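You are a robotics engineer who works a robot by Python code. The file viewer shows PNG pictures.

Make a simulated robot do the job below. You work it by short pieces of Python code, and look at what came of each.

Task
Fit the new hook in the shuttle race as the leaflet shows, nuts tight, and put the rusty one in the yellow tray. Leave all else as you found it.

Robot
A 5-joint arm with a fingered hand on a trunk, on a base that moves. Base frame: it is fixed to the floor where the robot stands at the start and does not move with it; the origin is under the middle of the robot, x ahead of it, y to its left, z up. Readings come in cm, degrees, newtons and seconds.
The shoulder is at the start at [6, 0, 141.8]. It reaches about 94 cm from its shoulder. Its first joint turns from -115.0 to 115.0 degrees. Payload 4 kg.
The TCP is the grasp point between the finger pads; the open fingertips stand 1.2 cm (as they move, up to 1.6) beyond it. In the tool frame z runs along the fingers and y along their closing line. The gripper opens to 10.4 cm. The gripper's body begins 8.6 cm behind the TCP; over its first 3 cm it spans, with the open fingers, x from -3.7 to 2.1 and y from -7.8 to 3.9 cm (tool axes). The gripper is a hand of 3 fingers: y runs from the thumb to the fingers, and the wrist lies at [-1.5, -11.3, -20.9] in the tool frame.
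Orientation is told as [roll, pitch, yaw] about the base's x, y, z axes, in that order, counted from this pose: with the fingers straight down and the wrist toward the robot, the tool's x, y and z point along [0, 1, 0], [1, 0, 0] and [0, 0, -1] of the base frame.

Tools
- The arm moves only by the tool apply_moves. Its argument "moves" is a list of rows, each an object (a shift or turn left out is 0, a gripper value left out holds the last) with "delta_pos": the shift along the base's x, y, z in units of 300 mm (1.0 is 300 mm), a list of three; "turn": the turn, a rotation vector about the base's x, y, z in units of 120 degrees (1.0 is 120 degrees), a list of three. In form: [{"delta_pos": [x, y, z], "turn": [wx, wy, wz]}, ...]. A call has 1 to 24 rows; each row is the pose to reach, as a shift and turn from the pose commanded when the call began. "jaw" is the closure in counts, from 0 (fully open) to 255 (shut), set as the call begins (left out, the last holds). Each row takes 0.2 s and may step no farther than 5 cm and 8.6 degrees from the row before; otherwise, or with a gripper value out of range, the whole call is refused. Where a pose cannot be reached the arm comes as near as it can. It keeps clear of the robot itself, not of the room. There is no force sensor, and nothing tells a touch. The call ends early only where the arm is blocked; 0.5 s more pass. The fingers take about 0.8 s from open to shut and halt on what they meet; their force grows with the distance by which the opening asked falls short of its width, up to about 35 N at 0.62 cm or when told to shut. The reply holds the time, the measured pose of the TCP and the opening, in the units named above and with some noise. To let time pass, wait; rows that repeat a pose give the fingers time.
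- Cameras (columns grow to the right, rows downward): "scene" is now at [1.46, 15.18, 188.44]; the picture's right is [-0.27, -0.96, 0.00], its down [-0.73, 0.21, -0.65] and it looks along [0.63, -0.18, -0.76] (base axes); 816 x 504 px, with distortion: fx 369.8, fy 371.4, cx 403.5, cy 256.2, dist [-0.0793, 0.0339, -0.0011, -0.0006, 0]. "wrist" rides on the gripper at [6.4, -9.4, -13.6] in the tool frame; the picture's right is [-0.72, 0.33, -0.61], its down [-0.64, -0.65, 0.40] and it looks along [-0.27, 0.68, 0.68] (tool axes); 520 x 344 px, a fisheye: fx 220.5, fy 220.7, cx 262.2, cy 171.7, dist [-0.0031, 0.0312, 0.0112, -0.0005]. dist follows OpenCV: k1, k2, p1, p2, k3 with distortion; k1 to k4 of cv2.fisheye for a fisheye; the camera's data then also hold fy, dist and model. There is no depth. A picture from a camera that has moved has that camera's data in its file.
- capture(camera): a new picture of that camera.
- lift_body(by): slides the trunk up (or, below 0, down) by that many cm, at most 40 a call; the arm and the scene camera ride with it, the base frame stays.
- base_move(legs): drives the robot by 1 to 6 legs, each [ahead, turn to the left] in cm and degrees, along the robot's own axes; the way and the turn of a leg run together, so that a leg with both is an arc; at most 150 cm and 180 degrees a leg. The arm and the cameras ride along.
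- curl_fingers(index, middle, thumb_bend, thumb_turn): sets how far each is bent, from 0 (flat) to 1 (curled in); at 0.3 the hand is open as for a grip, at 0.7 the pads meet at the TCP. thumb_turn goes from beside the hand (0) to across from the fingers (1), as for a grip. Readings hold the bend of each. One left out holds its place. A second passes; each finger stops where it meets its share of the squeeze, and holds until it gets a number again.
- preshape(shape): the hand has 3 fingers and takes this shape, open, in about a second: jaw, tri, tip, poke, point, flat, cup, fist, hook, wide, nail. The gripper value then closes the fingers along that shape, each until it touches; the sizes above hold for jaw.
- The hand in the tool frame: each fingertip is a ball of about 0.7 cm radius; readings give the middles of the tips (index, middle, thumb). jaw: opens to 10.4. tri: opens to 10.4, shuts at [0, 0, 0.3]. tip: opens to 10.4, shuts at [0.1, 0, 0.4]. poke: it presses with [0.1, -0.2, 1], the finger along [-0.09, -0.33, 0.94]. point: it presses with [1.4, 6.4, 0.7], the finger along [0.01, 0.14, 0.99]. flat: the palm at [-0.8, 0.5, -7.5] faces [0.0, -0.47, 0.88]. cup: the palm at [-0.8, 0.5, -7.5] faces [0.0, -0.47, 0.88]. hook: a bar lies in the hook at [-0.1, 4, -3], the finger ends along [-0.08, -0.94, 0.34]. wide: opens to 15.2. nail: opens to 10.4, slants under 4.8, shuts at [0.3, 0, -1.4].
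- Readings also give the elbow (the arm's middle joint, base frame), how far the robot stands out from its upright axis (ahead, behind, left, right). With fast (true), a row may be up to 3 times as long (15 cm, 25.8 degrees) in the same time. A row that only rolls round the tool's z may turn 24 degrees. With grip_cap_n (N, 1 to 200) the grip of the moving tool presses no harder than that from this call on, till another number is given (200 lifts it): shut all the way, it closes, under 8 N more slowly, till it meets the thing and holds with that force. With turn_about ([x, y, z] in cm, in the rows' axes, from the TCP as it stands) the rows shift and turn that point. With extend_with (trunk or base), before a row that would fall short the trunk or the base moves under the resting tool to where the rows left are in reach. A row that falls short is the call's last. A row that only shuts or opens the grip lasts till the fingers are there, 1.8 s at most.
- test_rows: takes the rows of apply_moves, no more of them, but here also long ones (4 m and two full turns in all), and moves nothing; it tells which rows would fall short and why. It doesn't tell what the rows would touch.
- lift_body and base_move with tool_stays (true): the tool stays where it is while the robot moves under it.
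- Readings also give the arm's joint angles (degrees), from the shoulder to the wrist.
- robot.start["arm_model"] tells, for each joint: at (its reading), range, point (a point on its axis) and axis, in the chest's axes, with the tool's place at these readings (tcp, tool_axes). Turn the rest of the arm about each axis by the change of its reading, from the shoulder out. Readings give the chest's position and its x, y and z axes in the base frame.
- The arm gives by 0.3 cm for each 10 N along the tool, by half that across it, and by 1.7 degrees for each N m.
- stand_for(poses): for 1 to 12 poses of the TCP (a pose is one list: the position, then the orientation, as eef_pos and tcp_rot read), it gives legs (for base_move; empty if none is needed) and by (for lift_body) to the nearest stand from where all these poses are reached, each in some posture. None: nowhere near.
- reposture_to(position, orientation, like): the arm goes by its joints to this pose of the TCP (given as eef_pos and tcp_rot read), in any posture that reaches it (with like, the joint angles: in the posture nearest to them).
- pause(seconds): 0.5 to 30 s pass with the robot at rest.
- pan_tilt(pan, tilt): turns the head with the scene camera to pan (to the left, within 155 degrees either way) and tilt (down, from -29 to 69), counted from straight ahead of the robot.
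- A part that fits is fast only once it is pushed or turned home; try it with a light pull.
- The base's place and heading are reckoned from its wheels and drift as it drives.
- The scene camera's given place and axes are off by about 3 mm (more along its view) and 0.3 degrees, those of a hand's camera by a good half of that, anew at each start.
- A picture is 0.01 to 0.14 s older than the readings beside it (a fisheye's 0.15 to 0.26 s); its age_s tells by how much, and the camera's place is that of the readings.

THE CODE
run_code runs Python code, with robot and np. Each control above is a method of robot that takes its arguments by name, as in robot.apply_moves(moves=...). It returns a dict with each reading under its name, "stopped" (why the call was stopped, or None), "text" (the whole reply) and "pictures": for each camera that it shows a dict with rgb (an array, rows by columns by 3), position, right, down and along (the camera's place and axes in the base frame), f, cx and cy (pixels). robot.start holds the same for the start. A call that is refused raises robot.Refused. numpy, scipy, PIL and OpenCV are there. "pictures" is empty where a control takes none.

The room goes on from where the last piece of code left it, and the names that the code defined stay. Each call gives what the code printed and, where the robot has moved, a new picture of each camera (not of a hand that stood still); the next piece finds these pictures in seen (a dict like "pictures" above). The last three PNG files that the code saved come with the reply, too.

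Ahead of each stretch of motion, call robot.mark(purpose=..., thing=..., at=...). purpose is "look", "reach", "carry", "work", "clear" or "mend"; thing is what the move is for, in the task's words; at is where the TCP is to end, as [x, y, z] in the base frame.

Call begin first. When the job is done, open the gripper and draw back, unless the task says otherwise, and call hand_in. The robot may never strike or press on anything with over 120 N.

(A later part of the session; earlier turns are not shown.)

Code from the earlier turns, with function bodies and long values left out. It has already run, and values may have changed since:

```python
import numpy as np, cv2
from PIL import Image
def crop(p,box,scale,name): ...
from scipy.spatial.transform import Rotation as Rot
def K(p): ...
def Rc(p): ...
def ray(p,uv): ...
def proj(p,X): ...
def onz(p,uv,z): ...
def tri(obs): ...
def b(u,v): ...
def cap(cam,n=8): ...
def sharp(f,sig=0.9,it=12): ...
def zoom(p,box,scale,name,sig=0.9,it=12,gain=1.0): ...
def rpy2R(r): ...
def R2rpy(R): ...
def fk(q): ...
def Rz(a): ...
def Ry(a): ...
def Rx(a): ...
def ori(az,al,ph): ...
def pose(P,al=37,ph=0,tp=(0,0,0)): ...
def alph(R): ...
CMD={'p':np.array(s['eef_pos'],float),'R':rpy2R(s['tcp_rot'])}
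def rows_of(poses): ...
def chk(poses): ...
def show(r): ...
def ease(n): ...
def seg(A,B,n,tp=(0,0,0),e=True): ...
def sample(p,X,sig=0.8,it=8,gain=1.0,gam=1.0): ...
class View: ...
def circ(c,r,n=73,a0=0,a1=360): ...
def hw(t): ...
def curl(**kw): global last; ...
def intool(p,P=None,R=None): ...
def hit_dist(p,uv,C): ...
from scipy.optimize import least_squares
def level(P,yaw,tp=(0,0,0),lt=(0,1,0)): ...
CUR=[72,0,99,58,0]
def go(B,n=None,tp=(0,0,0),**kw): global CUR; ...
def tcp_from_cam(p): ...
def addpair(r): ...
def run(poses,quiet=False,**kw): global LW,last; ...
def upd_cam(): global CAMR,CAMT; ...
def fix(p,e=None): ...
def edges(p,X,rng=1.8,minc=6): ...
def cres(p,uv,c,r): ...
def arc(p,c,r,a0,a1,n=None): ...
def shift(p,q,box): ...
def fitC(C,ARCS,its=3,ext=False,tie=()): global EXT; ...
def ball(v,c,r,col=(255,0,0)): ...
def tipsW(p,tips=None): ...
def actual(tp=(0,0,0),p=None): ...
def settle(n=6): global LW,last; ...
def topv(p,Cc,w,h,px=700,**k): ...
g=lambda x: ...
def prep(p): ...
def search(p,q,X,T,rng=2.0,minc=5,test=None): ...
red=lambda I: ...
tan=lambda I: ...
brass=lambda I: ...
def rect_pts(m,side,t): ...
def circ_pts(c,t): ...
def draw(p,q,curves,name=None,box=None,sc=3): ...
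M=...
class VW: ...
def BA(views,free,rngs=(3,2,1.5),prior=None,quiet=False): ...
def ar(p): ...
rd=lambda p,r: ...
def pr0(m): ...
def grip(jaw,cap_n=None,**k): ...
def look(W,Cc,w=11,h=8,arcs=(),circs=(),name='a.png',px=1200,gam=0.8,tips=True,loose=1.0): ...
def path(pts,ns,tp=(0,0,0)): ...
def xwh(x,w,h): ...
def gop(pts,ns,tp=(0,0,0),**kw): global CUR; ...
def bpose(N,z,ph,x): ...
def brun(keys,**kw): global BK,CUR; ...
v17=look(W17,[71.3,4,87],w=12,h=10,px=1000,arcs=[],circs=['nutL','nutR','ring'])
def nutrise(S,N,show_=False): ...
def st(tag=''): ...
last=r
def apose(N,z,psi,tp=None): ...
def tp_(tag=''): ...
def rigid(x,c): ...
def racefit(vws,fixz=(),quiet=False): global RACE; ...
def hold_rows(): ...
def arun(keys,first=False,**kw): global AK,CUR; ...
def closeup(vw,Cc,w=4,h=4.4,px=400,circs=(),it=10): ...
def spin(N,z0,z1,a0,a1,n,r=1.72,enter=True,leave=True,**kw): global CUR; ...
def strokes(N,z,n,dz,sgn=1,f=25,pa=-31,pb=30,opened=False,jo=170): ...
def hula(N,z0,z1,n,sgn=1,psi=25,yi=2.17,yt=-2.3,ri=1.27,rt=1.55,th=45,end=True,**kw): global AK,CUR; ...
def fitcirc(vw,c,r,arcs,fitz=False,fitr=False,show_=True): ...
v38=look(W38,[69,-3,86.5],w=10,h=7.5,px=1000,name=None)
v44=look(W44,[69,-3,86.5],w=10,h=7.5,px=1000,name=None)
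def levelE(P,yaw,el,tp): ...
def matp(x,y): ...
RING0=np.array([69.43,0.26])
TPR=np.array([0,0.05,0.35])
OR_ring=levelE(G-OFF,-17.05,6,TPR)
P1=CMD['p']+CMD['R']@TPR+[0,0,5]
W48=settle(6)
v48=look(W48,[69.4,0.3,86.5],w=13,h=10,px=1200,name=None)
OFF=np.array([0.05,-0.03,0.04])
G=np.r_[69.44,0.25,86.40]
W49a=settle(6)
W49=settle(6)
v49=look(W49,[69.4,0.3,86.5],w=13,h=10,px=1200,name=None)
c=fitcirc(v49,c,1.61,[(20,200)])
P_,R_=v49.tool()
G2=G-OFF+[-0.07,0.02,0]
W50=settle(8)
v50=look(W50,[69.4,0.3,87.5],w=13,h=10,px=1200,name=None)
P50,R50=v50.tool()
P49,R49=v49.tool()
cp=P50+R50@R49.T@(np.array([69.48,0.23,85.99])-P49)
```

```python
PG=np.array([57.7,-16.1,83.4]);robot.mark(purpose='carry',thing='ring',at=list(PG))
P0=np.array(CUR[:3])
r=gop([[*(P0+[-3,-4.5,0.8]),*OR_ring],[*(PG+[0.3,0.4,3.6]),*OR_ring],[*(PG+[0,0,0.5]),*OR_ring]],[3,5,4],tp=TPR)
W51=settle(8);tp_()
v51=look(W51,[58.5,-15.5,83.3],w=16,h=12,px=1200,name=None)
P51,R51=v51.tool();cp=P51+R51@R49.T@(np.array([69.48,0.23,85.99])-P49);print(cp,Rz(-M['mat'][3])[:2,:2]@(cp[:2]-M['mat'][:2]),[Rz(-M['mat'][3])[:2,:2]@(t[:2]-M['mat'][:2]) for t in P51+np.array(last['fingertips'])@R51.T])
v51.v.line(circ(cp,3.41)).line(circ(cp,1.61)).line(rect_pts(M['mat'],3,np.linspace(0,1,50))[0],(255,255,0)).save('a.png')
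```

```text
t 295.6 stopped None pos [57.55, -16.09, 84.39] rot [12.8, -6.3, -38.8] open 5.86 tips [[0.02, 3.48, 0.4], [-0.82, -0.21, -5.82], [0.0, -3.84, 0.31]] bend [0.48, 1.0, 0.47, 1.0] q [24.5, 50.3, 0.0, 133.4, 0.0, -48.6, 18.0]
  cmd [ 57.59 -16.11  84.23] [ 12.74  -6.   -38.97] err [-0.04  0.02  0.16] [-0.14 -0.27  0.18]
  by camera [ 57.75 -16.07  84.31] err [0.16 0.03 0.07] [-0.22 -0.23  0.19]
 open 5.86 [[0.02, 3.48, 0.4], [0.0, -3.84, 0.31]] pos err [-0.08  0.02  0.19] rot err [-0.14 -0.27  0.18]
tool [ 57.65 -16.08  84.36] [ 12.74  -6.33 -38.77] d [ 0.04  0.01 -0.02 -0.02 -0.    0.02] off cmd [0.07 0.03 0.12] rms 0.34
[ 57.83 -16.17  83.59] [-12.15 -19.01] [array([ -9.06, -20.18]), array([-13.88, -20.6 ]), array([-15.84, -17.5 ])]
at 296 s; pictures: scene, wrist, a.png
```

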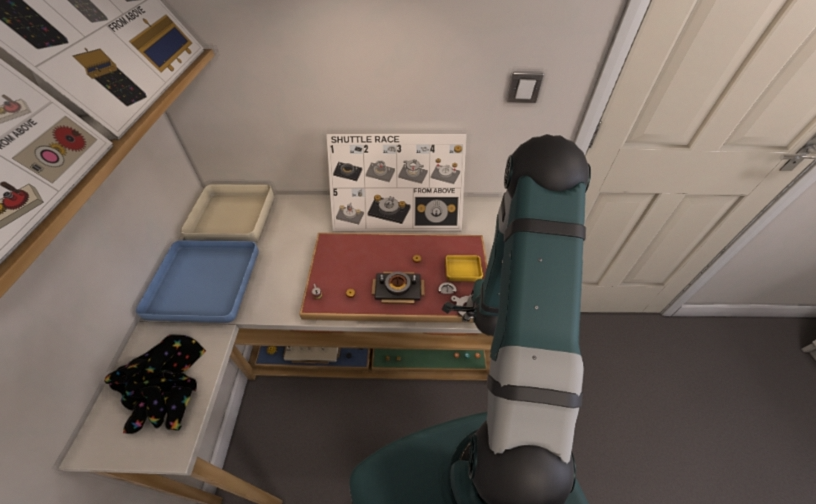

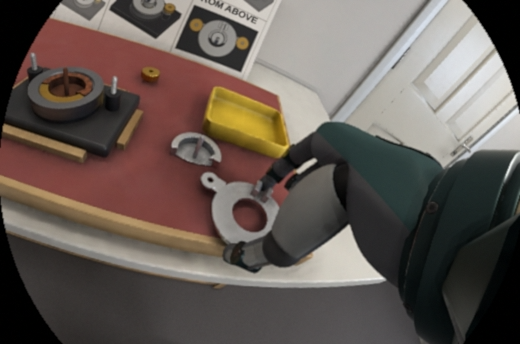

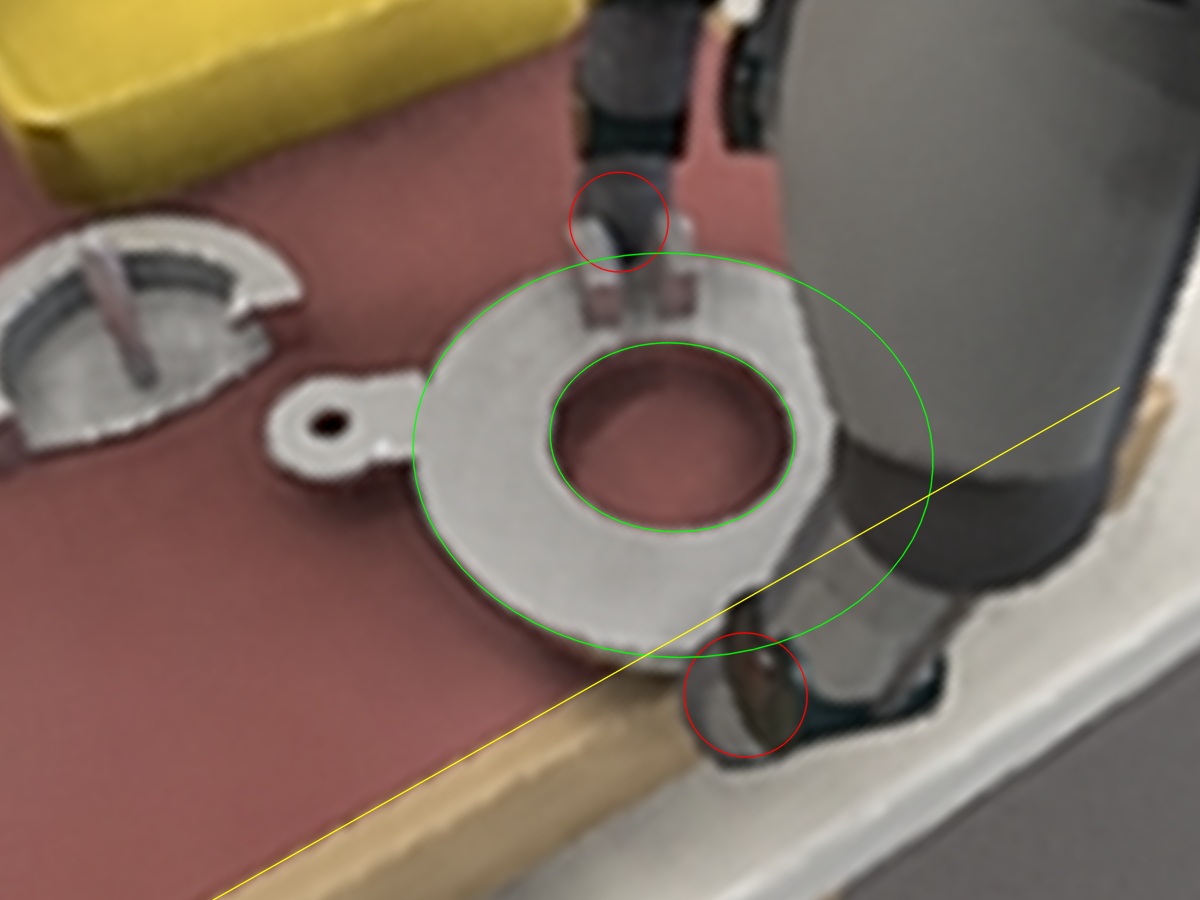

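```python
P0=np.array(CUR[:3]);d=np.r_[Rz(M['mat'][3])[:2,:2]@[-0.25,0],0]
r=gop([[*(P0+d+[0,0,-0.2]),*OR_ring],[*(P0+d+[0,0,-0.57]),*OR_ring]],[1,2],tp=TPR,quiet=True);tp_()
W52=settle(4);print(shift(W50,W52,(198,168,262,232)))
RING_PARK=list(CUR)
robot.mark(purpose='clear',thing='ring',at=[57.5,-16,89])
r=grip(62,quiet=True)
W53=settle(8);tp_()
v53=look(W53,[58.5,-15.5,83.3],w=16,h=12,px=1200,name=None)
c=fitcirc(v53,[57.55,-16.1,82.97],3.41,[(25,55),(110,170)]);c=fitcirc(v53,c,1.61,[(20,220)]);RING_PARK_C=c
v53.v.line(circ(c,3.41)).line(circ(c,1.61)).save('a.png')
View(v53.pic(),[69.4,0.2,85.5],13,h=9,px=1300,gam=0.7).save('b.png')
```

```text
open 5.86 [[0.02, 3.48, 0.4], [0.0, -3.84, 0.31]] pos err [-0.02  0.08  0.08] rot err [-0.14 -0.27  0.22]
[ 0.36 -0.91]
 open 8.12 [[-0.03, 4.58, 0.39], [0.07, -4.71, 0.27]] pos err [-0.06  0.09  0.04] rot err [-0.14 -0.27  0.22]
tool [ 57.46 -15.98  83.75] [ 12.77  -6.35 -38.82] d [ 0.12  0.01  0.07  0.02 -0.04 -0.01] off cmd [0.11 0.05 0.08] rms 0.29
circle [ 57.74 -16.16  82.97] 3.41 n 29 med res 0.09
circle [ 57.77 -16.12  82.97] 1.61 n 32 med res 0.19
at 299 s; pictures: scene, wrist, a.png, b.png
```

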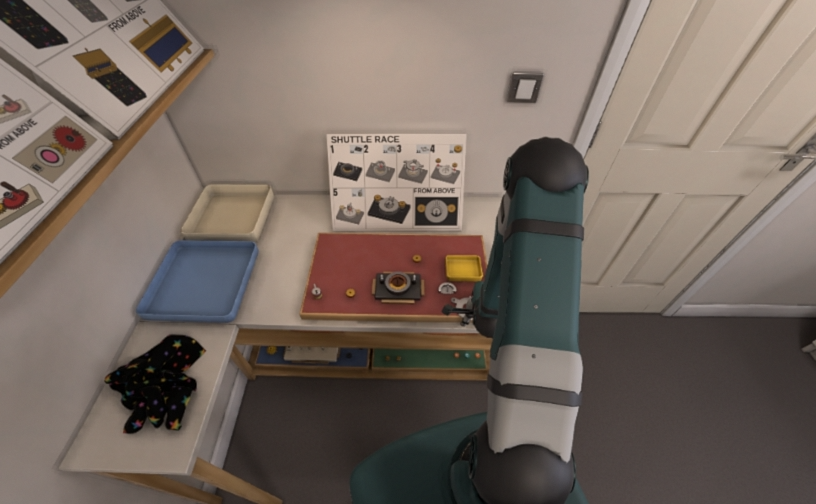

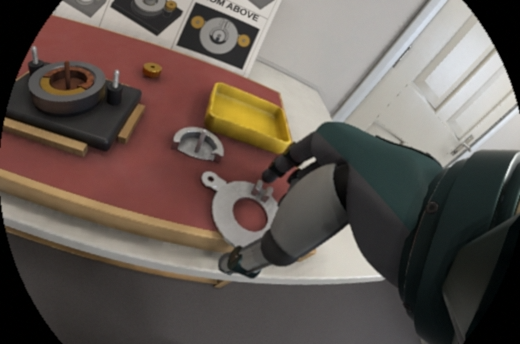

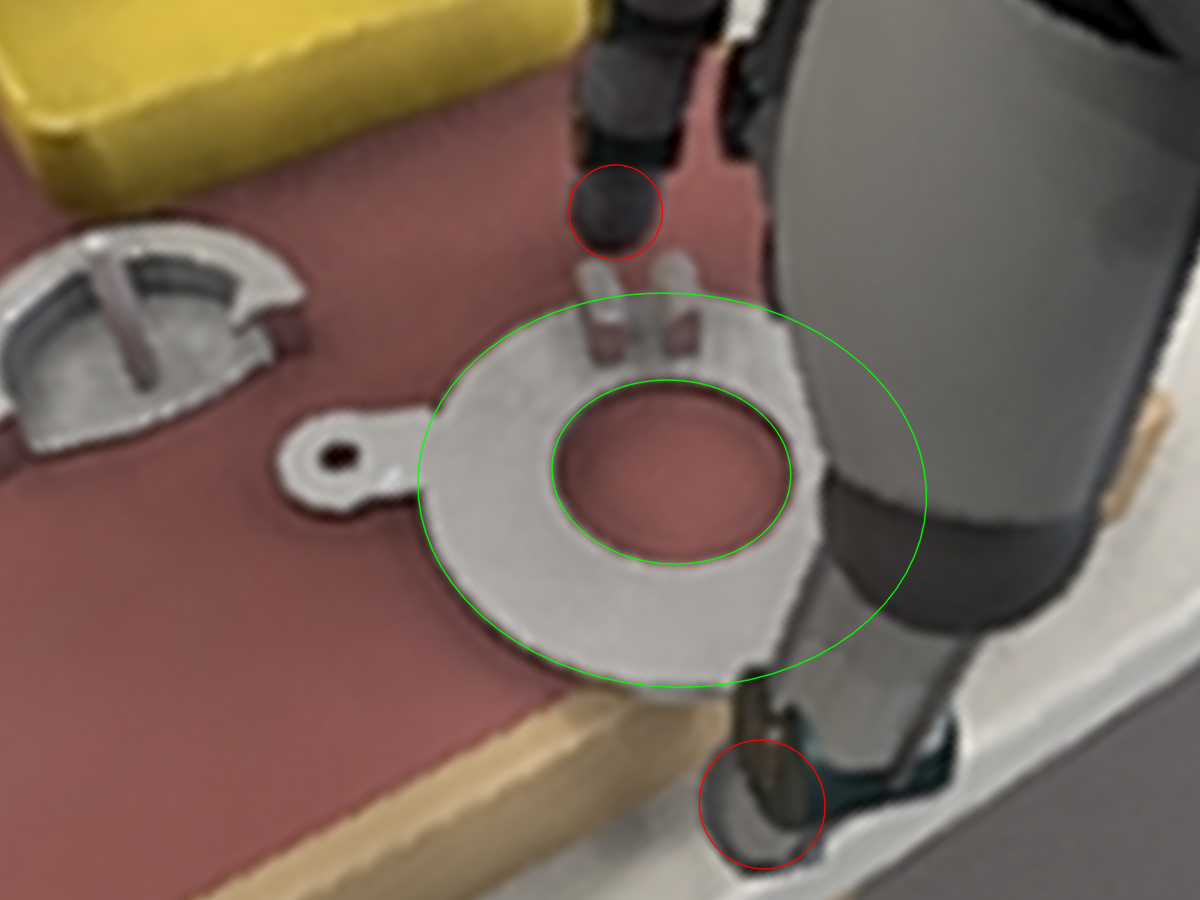

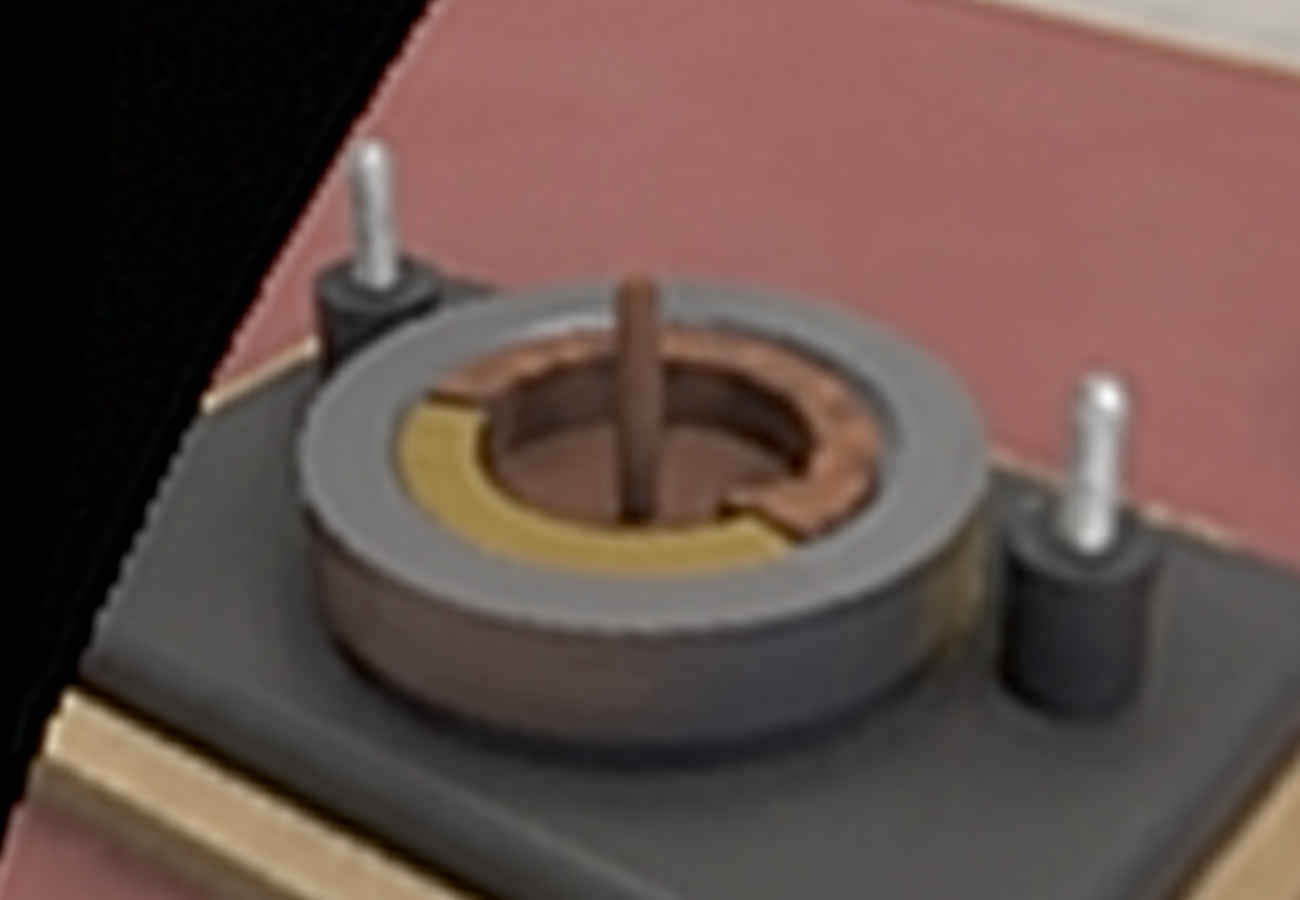

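```python
HN=np.array([65.5,-12.7,83.4])
vv=[v53,v44,v38,v17]
VH=[View(x.pic(),HN,7,h=6,px=700,gam=0.8) for x in vv]
Image.fromarray(np.vstack([np.hstack([VH[0].im,VH[1].im]),np.hstack([VH[2].im,VH[3].im])])).save('a.png')
```

```text
at 299 s; pictures: a.png
```

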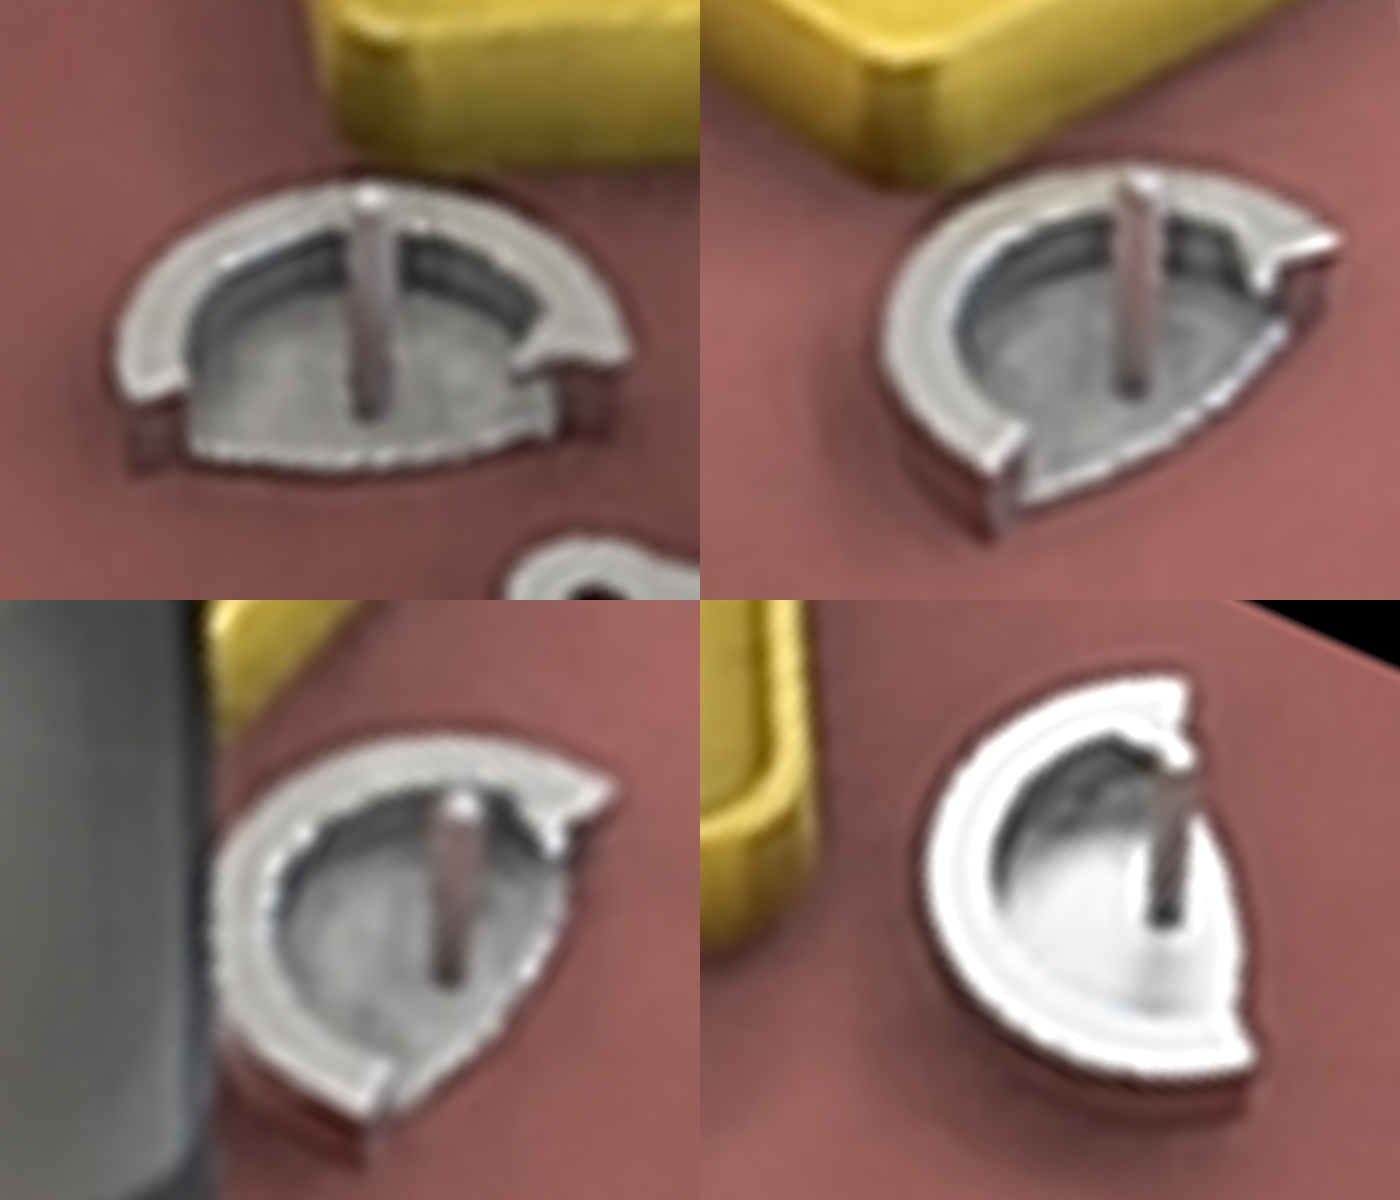

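```python
FH={'pin top':[(367,198),(440,185),(463,203),(477,168)],'pin foot':[(367,405),(432,385),(448,375),(465,315)],
    'L outer':[(128,402),(293,472),(372,520),(555,458)],'R outer':[(633,358),(640,240),(615,187),(487,78)],'L inner':[(187,388),(328,432),(393,473),(530,408)]}
HP={}
for n,q in FH.items():
    X,e=tri([v.ob(*u) for v,u in zip(VH,q)]);HP[n]=X;print(n,X,np.array(e).round(1).tolist())
zr=(HP['L outer'][2]+HP['R outer'][2])/2
for x in vv: fitcirc(x,[*HP['pin top'][:2],zr],2.45,[(-40,70)] if x is not v53 else [(-70,80)],fitr=True)
d=HP['L outer']-HP['R outer'];print('yaw of end line',np.degrees(np.arctan2(-d[0],d[1])),np.linalg.norm(d))
for n in('L outer','R outer'):
    d=HP[n]-(HP['pin top']+HP['pin foot'])/2;print(n,np.degrees(np.arctan2(d[1],d[0])),np.hypot(*d[:2]))
```

```text
pin top [ 64.37 -12.36  85.56] [[-0.6, 0.4], [0.1, -0.1], [-0.5, -0.1], [-0.5, -0.9]]
pin foot [ 64.39 -12.37  83.  ] [[-0.5, 0.2], [-0.1, -0.1], [0.2, -0.1], [-0.3, -0.3]]
L outer [ 64.55 -10.04  83.77] [[-0.5, 0.2], [-0.1, 0.1], [0.4, -0.2], [-0.0, 0.1]]
R outer [ 63.2  -14.54  83.82] [[-0.9, 0.4], [0.1, 0.0], [0.2, 0.1], [-0.6, -0.3]]
L inner [ 64.52 -10.62  83.77] [[-0.4, 0.1], [-0.3, 0.1], [0.6, -0.5], [0.2, 0.1]]
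circle [ 64.47 -12.49  83.8 ] 2.383 n 35 med res 0.08
circle [ 64.4  -12.45  83.8 ] 2.413 n 26 med res 0.1
circle [ 64.4  -12.41  83.8 ] 2.416 n 26 med res 0.07
circle [ 64.38 -12.4   83.8 ] 2.351 n 18 med res 0.08
yaw of end line -16.729329664650223 4.6906613388011875
L outer 85.81428520112216 2.326816976812645
R outer -118.52863312079052 2.4713135919728217
at 299 s; pictures: none, as the robot has not moved
```

```python
TP=np.array([0,-0.05,0.35]);OFF=np.array([0.05,0.03,0.03]);PIN=np.array([69.45,0.3])
robot.mark(purpose='reach',thing='rusty hook',at=[*PIN,86.6])
P1=CMD['p']+CMD['R']@TP+[0,0,3.5]
r=gop([[*P1,*CUR[3:]]],[3],tp=TP,quiet=True)
P,o=apose(PIN,89.6,0)
r=gop([[*(P+[-3,-4,1]),*o],[*P,*o]],[5,3],tp=TP,jaw=205);AK=np.r_[PIN,89.6,0]
W54=settle(10);tp_()
v54=look(W54,[69.4,0.3,86],w=11,h=9,px=1200,name=None,gam=0.7)
c=fitcirc(v54,[69.43,0.26,85.72],3.38,[(-20,60),(110,200)],fitr=True)
v54.v.save('a.png')
```

```text
t 302.6 stopped None pos [69.3, 0.28, 90.0] rot [-1.0, 0.2, 0.2] open 2.13 tips [[0.04, 1.72, 0.33], [-0.82, -0.4, -4.71], [-0.03, -1.79, 0.25]] bend [0.62, 0.93, 0.61, 1.0] q [1.3, 42.0, 0.0, 116.4, 0.0, -15.2, -1.9]
  cmd [69.45  0.28 89.92] [-1.13  0.    0.3 ] err [-0.15  0.    0.08] [ 0.13  0.2  -0.1 ]
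  by camera [69.28  0.22 89.89] err [-0.17 -0.05 -0.03] [0.   0.11 0.04]
 open 2.13 [[-0.05, 1.59, 0.47], [-0.03, -1.79, 0.25]] pos err [-0.15 -0.02  0.09] rot err [ 0.13  0.1  -0.1 ]
tool [69.39  0.22 89.95] [-1.09  0.07  0.24] d [ 0.1  -0.01 -0.01 -0.05 -0.   -0.01] off cmd [-0.06 -0.05  0.03] rms 0.11
circle [69.38  0.31 85.72] 3.394 n 54 med res 0.1
at 303 s; pictures: scene, wrist, a.png
```

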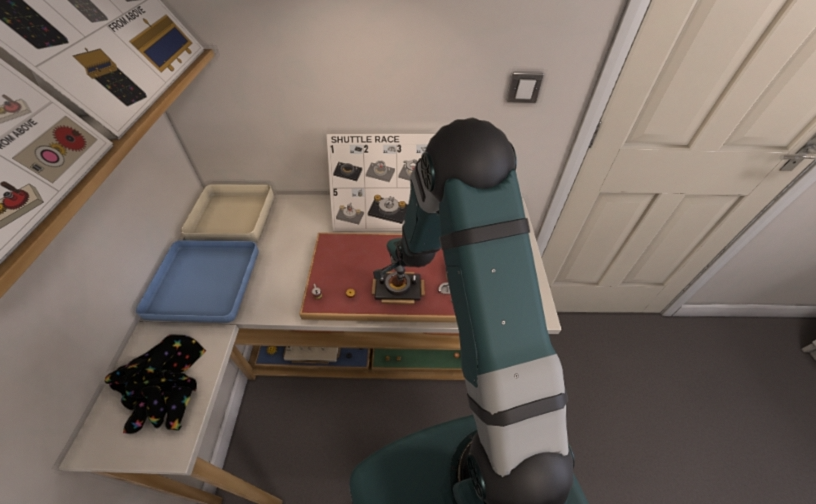

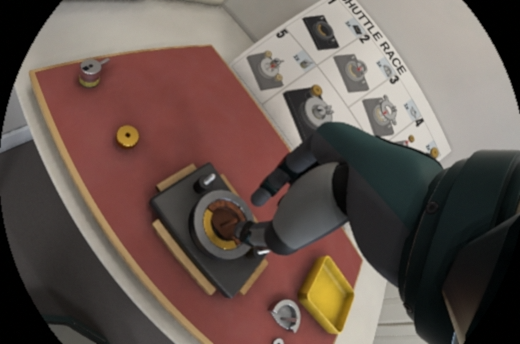

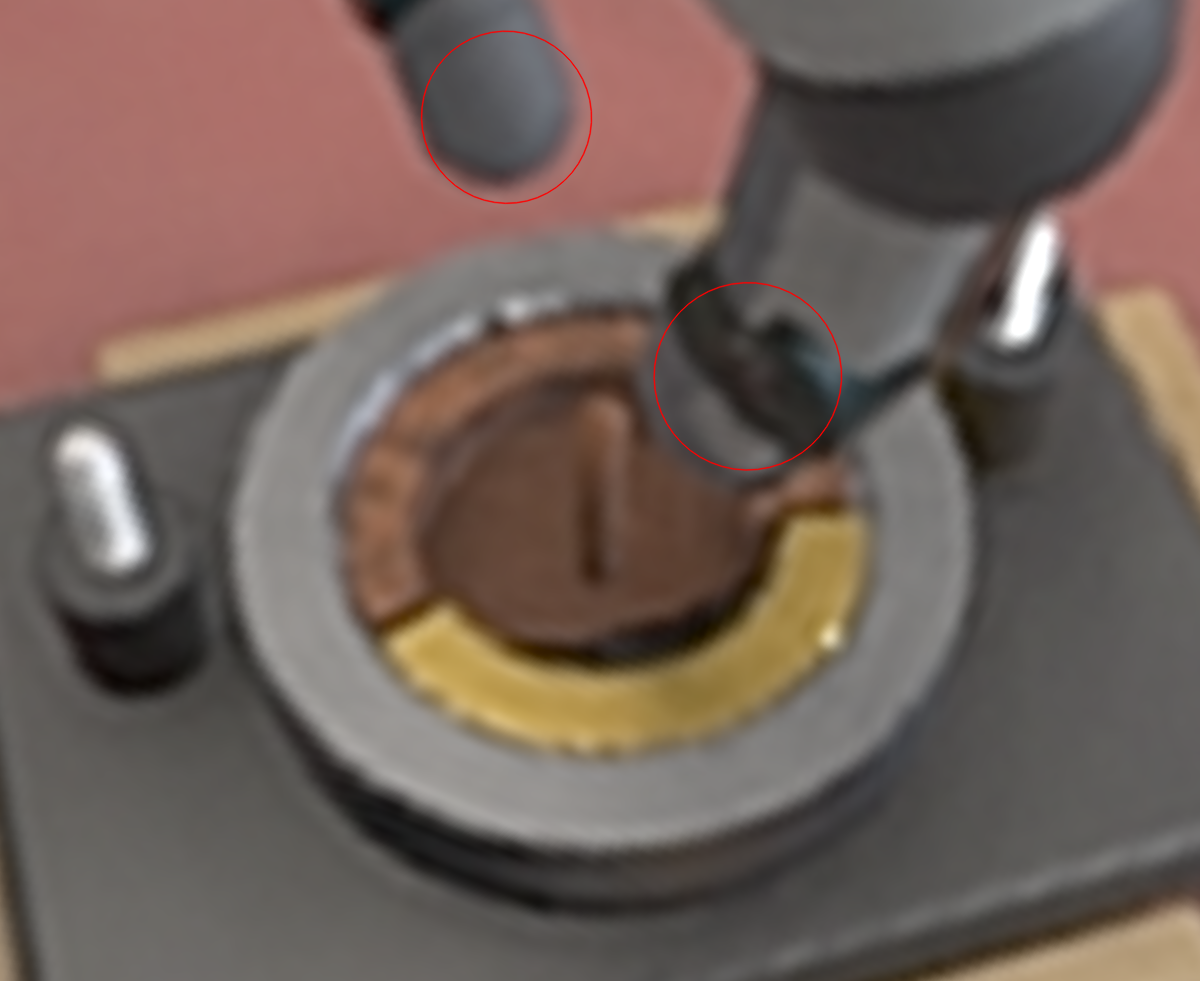

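```python
Va=v54.v;Vb=View(v53.pic(),[69.4,0.2,85.5],13,h=9,px=1300,gam=0.7)
FR={'pin top':[(603,402),(638,284)],'drv L out':[(384,638),(424,404)],'drv L in':[(450,603),(485,411)],'drv R out':[(858,515),(797,547)],'drv R in':[(790,515),(752,517)],
    'stud L':[(75,440),(370,153)],'stud R':[(1042,228),(1101,387)],'hook L out':[(375,626),(430,396)],'hook R out':[(848,497),(815,537)]}
RP={}
for n,q in FR.items():
    X,e=tri([Va.ob(*q[0]),Vb.ob(*q[1])]);RP[n]=X;d=X[:2]-[69.4,0.29];print(n,X,np.array(e).round(1).tolist(),'r',np.hypot(*d).round(2),'ang',np.degrees(np.arctan2(d[1],d[0])).round(1))
a=View(v54.pic(),[69.4,0.29,85.65],8,h=8,px=800,mode='top',gam=0.7);b_=View(v53.pic(),[69.4,0.29,85.65],8,h=8,px=800,mode='top',gam=0.7)
for v in(a,b_): v.line(circ([69.4,0.29,85.65],2.4)).line(circ([69.4,0.29,85.65],3.39))
Image.fromarray(np.hstack([a.im,b_.im])).save('a.png')
```

```text
pin top [69.37  0.29 87.37] [[-0.3, 0.0], [0.2, -0.2]] r 0.03 ang 174.0
drv L out [69.39  2.65 85.57] [[-0.1, 0.0], [0.1, -0.1]] r 2.36 ang 90.4
drv L in [69.35  1.97 85.63] [[0.1, -0.0], [-0.1, 0.1]] r 1.68 ang 91.7
drv R out [68.08 -1.71 85.57] [[0.1, -0.0], [-0.1, 0.1]] r 2.4 ang -123.5
drv R in [68.42 -1.17 85.59] [[0.0, -0.0], [-0.0, 0.0]] r 1.76 ang -123.9
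stud L [71.69  4.25 87.2 ] [[-0.2, 0.0], [0.2, -0.2]] r 4.57 ang 59.9
stud R [68.83 -4.21 87.33] [[0.3, -0.0], [-0.3, 0.2]] r 4.54 ang -97.2
hook L out [69.53  2.66 85.59] [[-0.1, 0.0], [0.1, -0.0]] r 2.37 ang 86.7
hook R out [68.33 -1.8  85.53] [[0.3, -0.1], [-0.3, 0.3]] r 2.35 ang -117.2
at 303 s; pictures: a.png
```

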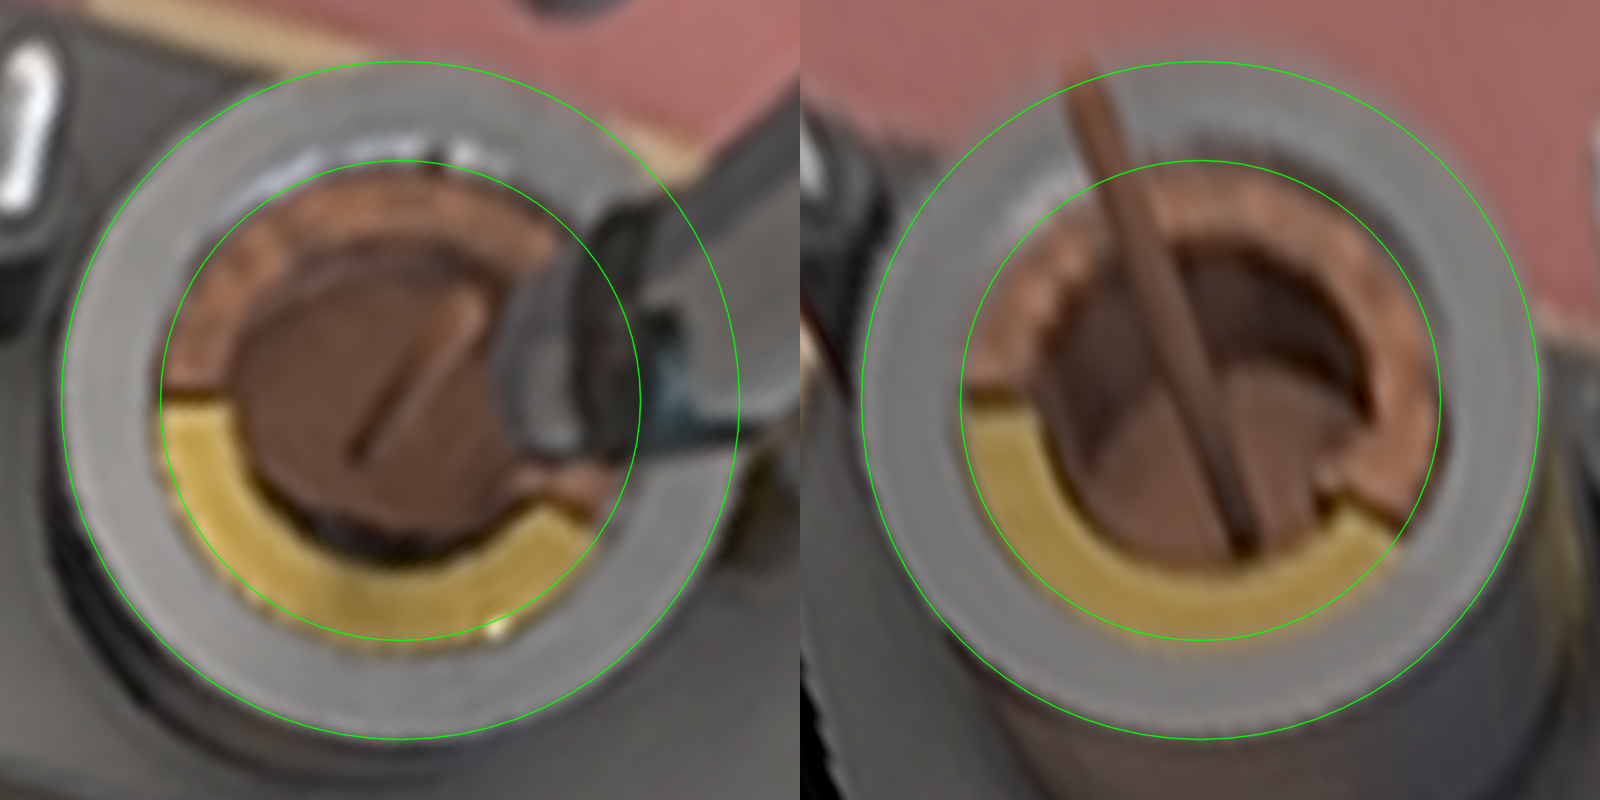

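```python
PIN=np.array([69.38,0.29]);OFF=np.array([-0.03,-0.04,0.03])
arun([(PIN,86.7,0,5)],quiet=True)
W55=settle(8);tp_()
v55=look(W55,[69.4,0.3,86.3],w=8,h=7,px=800,name=None,gam=0.7);P_,R_=v55.tool();print(P_+R_@TP)
robot.mark(purpose='work',thing='rusty hook',at=[*PIN,86.7])
r=grip(255,10,quiet=True)
W56=settle(8);tp_()
v56=look(W56,[69.4,0.3,86.3],w=8,h=7,px=800,name=None,gam=0.7)
for v in(v55.v,v56.v): v.line(circ([*PIN,85.56],2.38)).dot([[*PIN,87.3],[*PIN,84.75]])
Image.fromarray(np.hstack([v55.v.im,v56.v.im])).save('a.png')
```

```text
open 2.13 [[0.04, 1.61, 0.39], [-0.03, -1.79, 0.25]] pos err [ 0.02 -0.02  0.06] rot err [ 0.13  0.1  -0.17]
tool [69.46  0.31 87.06] [-1.07  0.09  0.26] d [-0.01 -0.01  0.02 -0.03  0.   -0.01] off cmd [-0.   -0.03  0.04] rms 0.1
[69.41  0.3  86.71]
 open 0.24 [[0.02, 0.54, 0.42], [-0.03, -0.92, 0.16]] pos err [ 0.02 -0.04  0.07] rot err [ 0.13  0.1  -0.17]
tool [69.46  0.29 87.06] [-1.07  0.08  0.25] d [-0.01 -0.01  0.02 -0.02  0.   -0.02] off cmd [ 0.   -0.05  0.04] rms 0.1
at 307 s; pictures: scene, wrist, a.png
```

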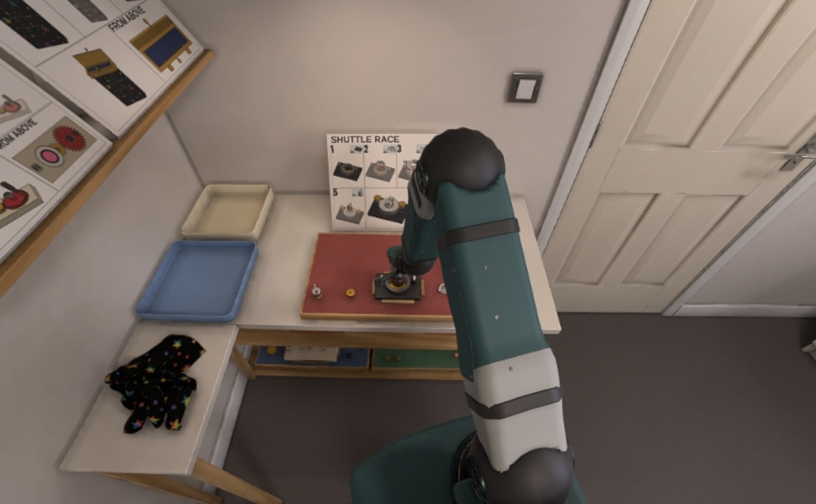

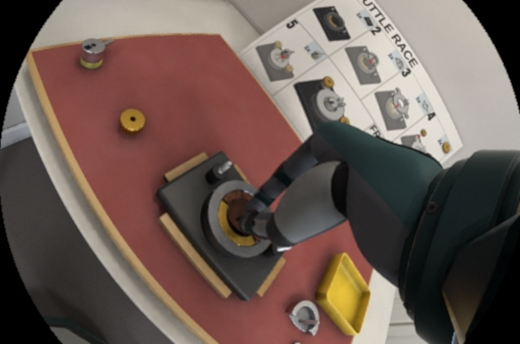

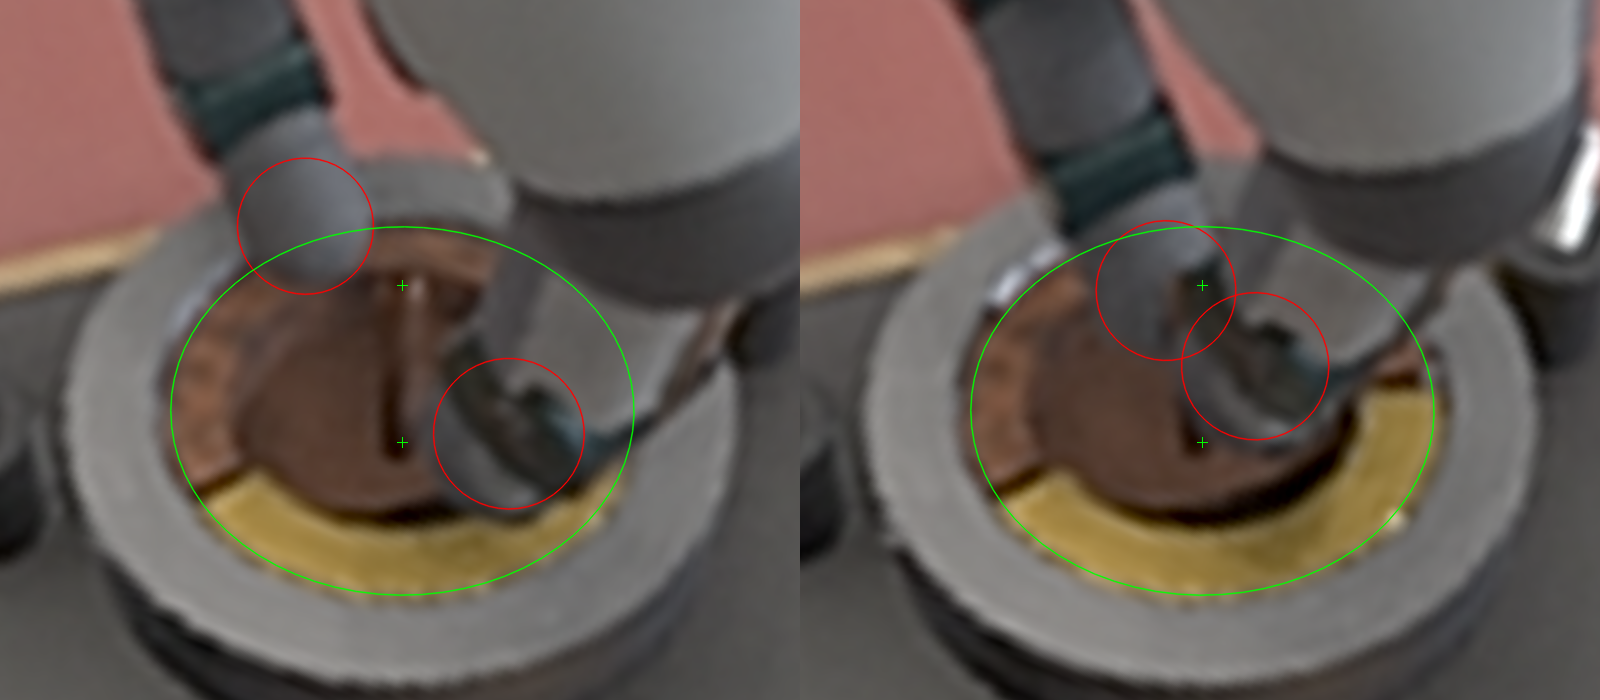

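```python
robot.mark(purpose='carry',thing='rusty hook',at=[*PIN,90.5])
arun([(PIN,90.5,0,8)],quiet=True)
W57=settle(8);tp_()
v57=look(W57,[69.4,0.3,88],w=9,h=9,px=1100,name=None,gam=0.7,tips=False)
P57,R57=v57.tool();P56,R56=v56.tool();mv=lambda X:P57+(np.array(X)-P56)@R56@R57.T
v57.v.line(mv(circ([*PIN,85.56],2.38,a0=-118,a1=86))).line(mv(circ([*PIN,84.46],2.38,a0=-118,a1=86)),(0,200,255)).dot(mv([[*PIN,87.3],[*PIN,84.75]])).save('a.png')
vt=View(v54.pic(),[70,-19,85.3],16,h=12,px=800,mode='top').save('b.png')
```

```text
open 0.04 [[0.26, 0.46, 0.39], [0.09, -1.02, 0.3]] pos err [-0.03 -0.04  0.03] rot err [ 0.13  0.1  -0.17]
tool [69.49  0.33 90.87] [-1.08  0.09  0.26] d [ 0.05 -0.01 -0.03 -0.05 -0.01 -0.01] off cmd [ 0.03 -0.01  0.05] rms 0.1
at 310 s; pictures: scene, wrist, a.png, b.png
```

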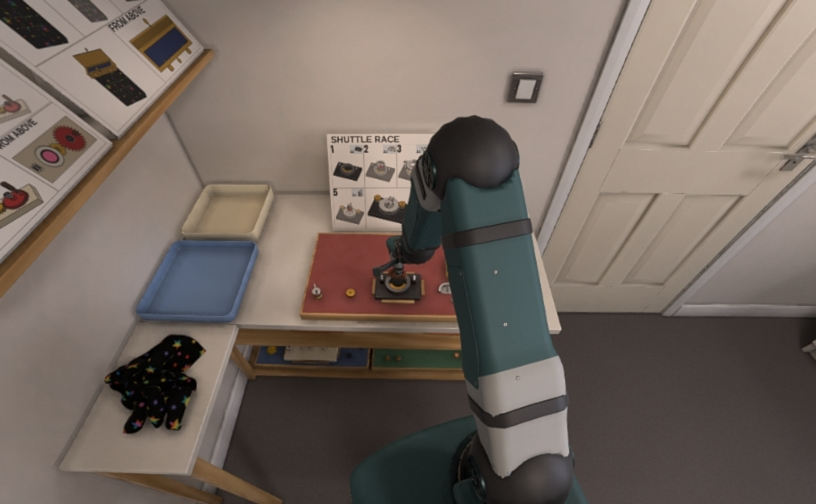

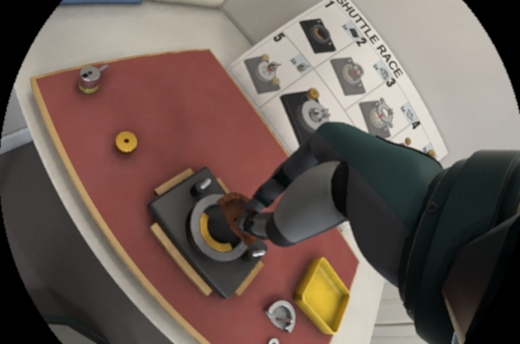

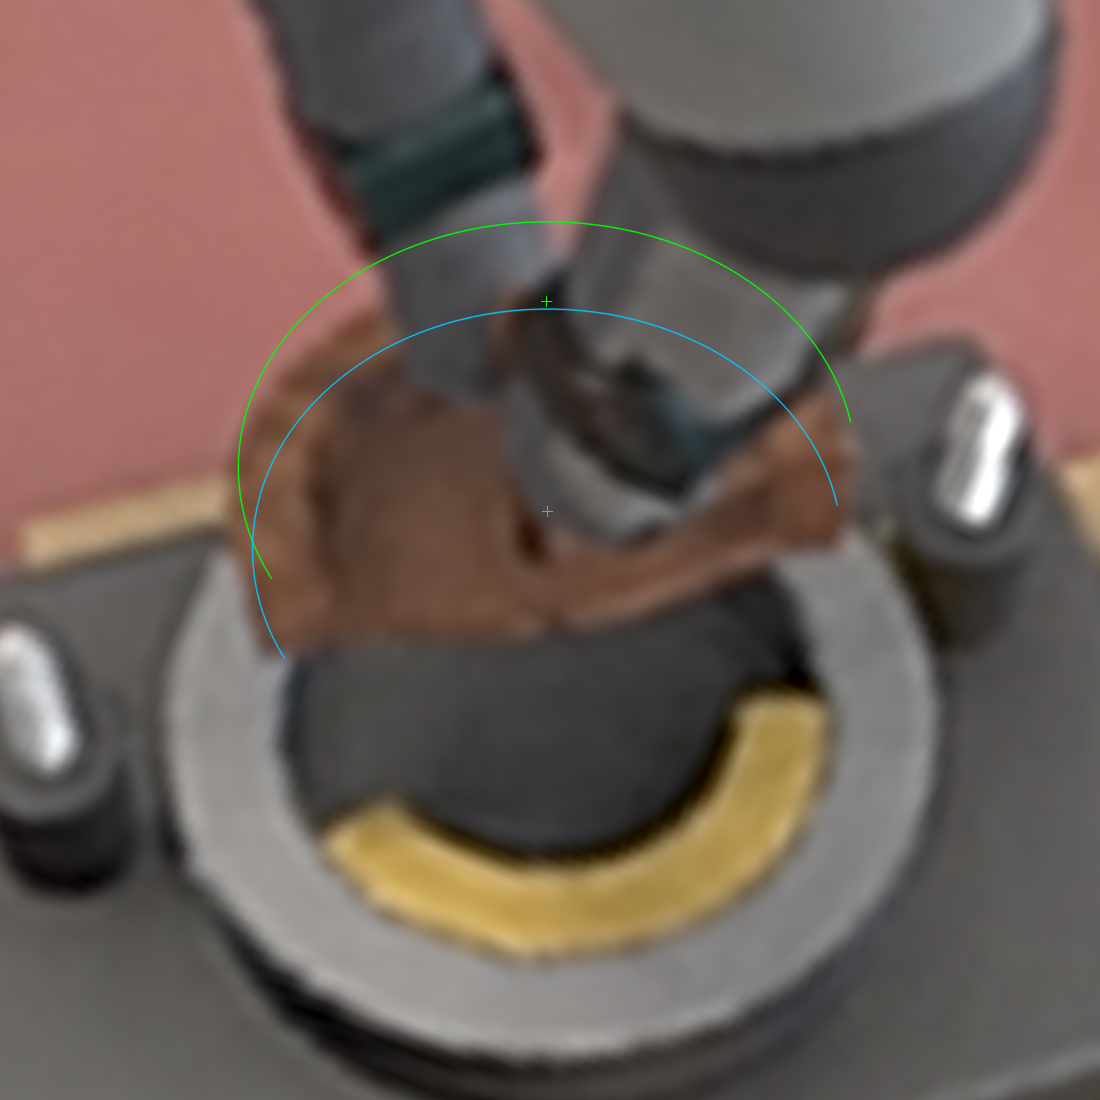

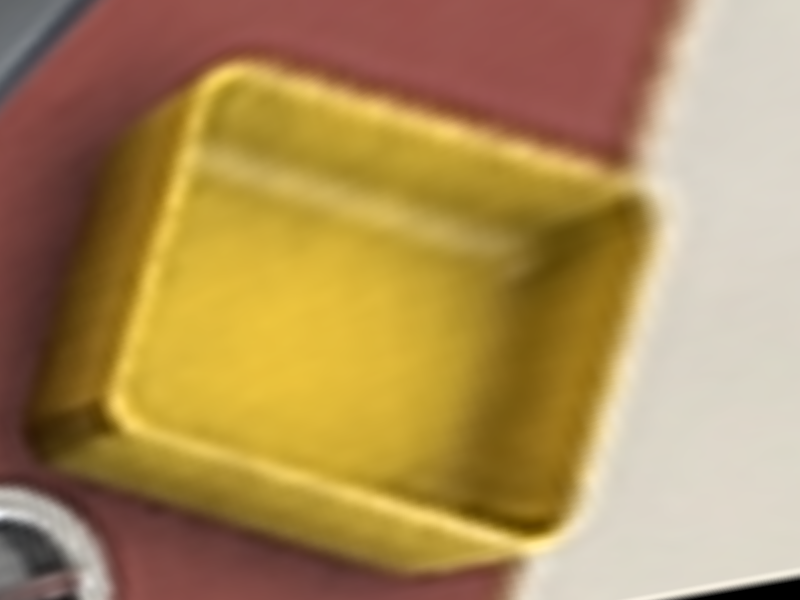

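```python
def hook_model():
    "edges of a hook in its own frame: origin under the pin, x toward the middle of its arc"
    H={}
    H['top out']=lambda t:circ_pts(np.array([0,0,1.09,2.39]),t)
    H['top in']=lambda t:circ_pts(np.array([0,0,1.09,1.70]),t)
    H['bot out']=lambda t:circ_pts(np.array([0,0,0.02,2.39]),t)
    return H
HK=hook_model()
def hookR(x): return Rot.from_rotvec(np.radians([x[3],x[4],0])).as_matrix()@Rz(x[5])
HPTS={'Lto':np.array([2.39*np.cos(np.radians(102)),2.39*np.sin(np.radians(102)),1.09]),'Rto':np.array([2.39*np.cos(np.radians(102)),-2.39*np.sin(np.radians(102)),1.09]),
      'Lti':np.array([1.72*np.cos(np.radians(102)),1.72*np.sin(np.radians(102)),1.09]),'top':np.array([0,0,2.86]),'foot':np.array([0,0,0.3])}
HPTS['Lbo']=HPTS['Lto']*[1,1,0];HPTS['Rbo']=HPTS['Rto']*[1,1,0]
def hook_draw(v,x,col=(0,255,0)):
    R=hookR(x);T=lambda X:np.atleast_2d(X)@R.T+x[:3];t=np.linspace(-102,102,60)
    a=T(HK['top out'](t)[0]);b_=T(HK['top in'](t)[0]);v.line(np.vstack([a,b_[::-1],a[:1]]),col);v.line(T([HPTS['Lto'],HPTS['Lbo']]),col);v.line(T([HPTS['Rto'],HPTS['Rbo']]),col)
    v.line(T(HK['bot out'](np.linspace(40,102,20))[0]),col);v.line(T([HPTS['top'],HPTS['foot']]),col);return v
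def hook_fit(vw,x0,curves,points=(),sig=(.3,.3,.15,15,15,15),rngs=(4,2.5,1.5),pin=None):
    q=vw.cam();x=np.array(x0,float)
    for rng in rngs:
        E=[]
        for n,a0,a1 in curves:
            t=np.linspace(a0,a1,max(4,int(abs(a1-a0)/5)));X,T=HK[n](t);R=hookR(x)
            i,uv,nn=search(vw.p,q,X@R.T+x[:3],T@R.T,rng,minc=3)
            if len(i): E.append((X[i],uv,nn))
        def f(y):
            R=hookR(y);o=[((np.atleast_2d(proj(q,X@R.T+y[:3]))-uv)*nn).sum(1)/0.5 for X,uv,nn in E]
            o+=[(proj(q,R@HPTS[n]+y[:3])-uv)/0.5 for n,uv in points]
            o.append((y-x0)/np.array(sig))
            if pin is not None: o.append((R@[0,0,pin[1]]+y[:3]-pin[0])/np.array([.12,.08,.06]))
            return np.concatenate(o)
        o=least_squares(f,x,loss='soft_l1');x=o.x
    print('hook',x.round(2).tolist(),'+-',np.sqrt(np.diag(np.linalg.pinv(o.jac.T@o.jac))).round(2).tolist(),'med',np.median(np.abs(o.fun)).round(2));return x
v=v57.v;x0=np.array([*mv([*PIN,84.46]),0,0,-16.5])
pts=[('Lbo',v.uv(262,657)),('Rbo',v.uv(838,548)),('Rto',v.uv(857,455)),('foot',v.uv(535,548))]
x=hook_fit(v57,x0,[],pts,sig=(1,1,1,20,20,20),pin=(mv([*PIN,86.7]),2.24),rngs=(1,))
x=hook_fit(v57,x,[('top out',35,90)],pts,sig=(1,1,1,20,20,20),pin=(mv([*PIN,86.7]),2.24))
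v=View(v57.pic(),[69.4,0.3,88],9,h=7,px=900,gam=0.7);hook_draw(v,x).save('a.png')
vb=View(v53.pic(),[70,-19,85],16,h=10,px=900).save('b.png')
```

```text
hook [69.2, 0.53, 88.3, 4.99, 5.62, -19.76] +- [0.06, 0.05, 0.06, 2.49, 3.06, 1.87] med 0.21
hook [69.11, 0.56, 88.32, 5.38, 10.85, -21.35] +- [0.06, 0.05, 0.06, 2.49, 1.73, 2.26] med 0.25
at 310 s; pictures: a.png, b.png
```

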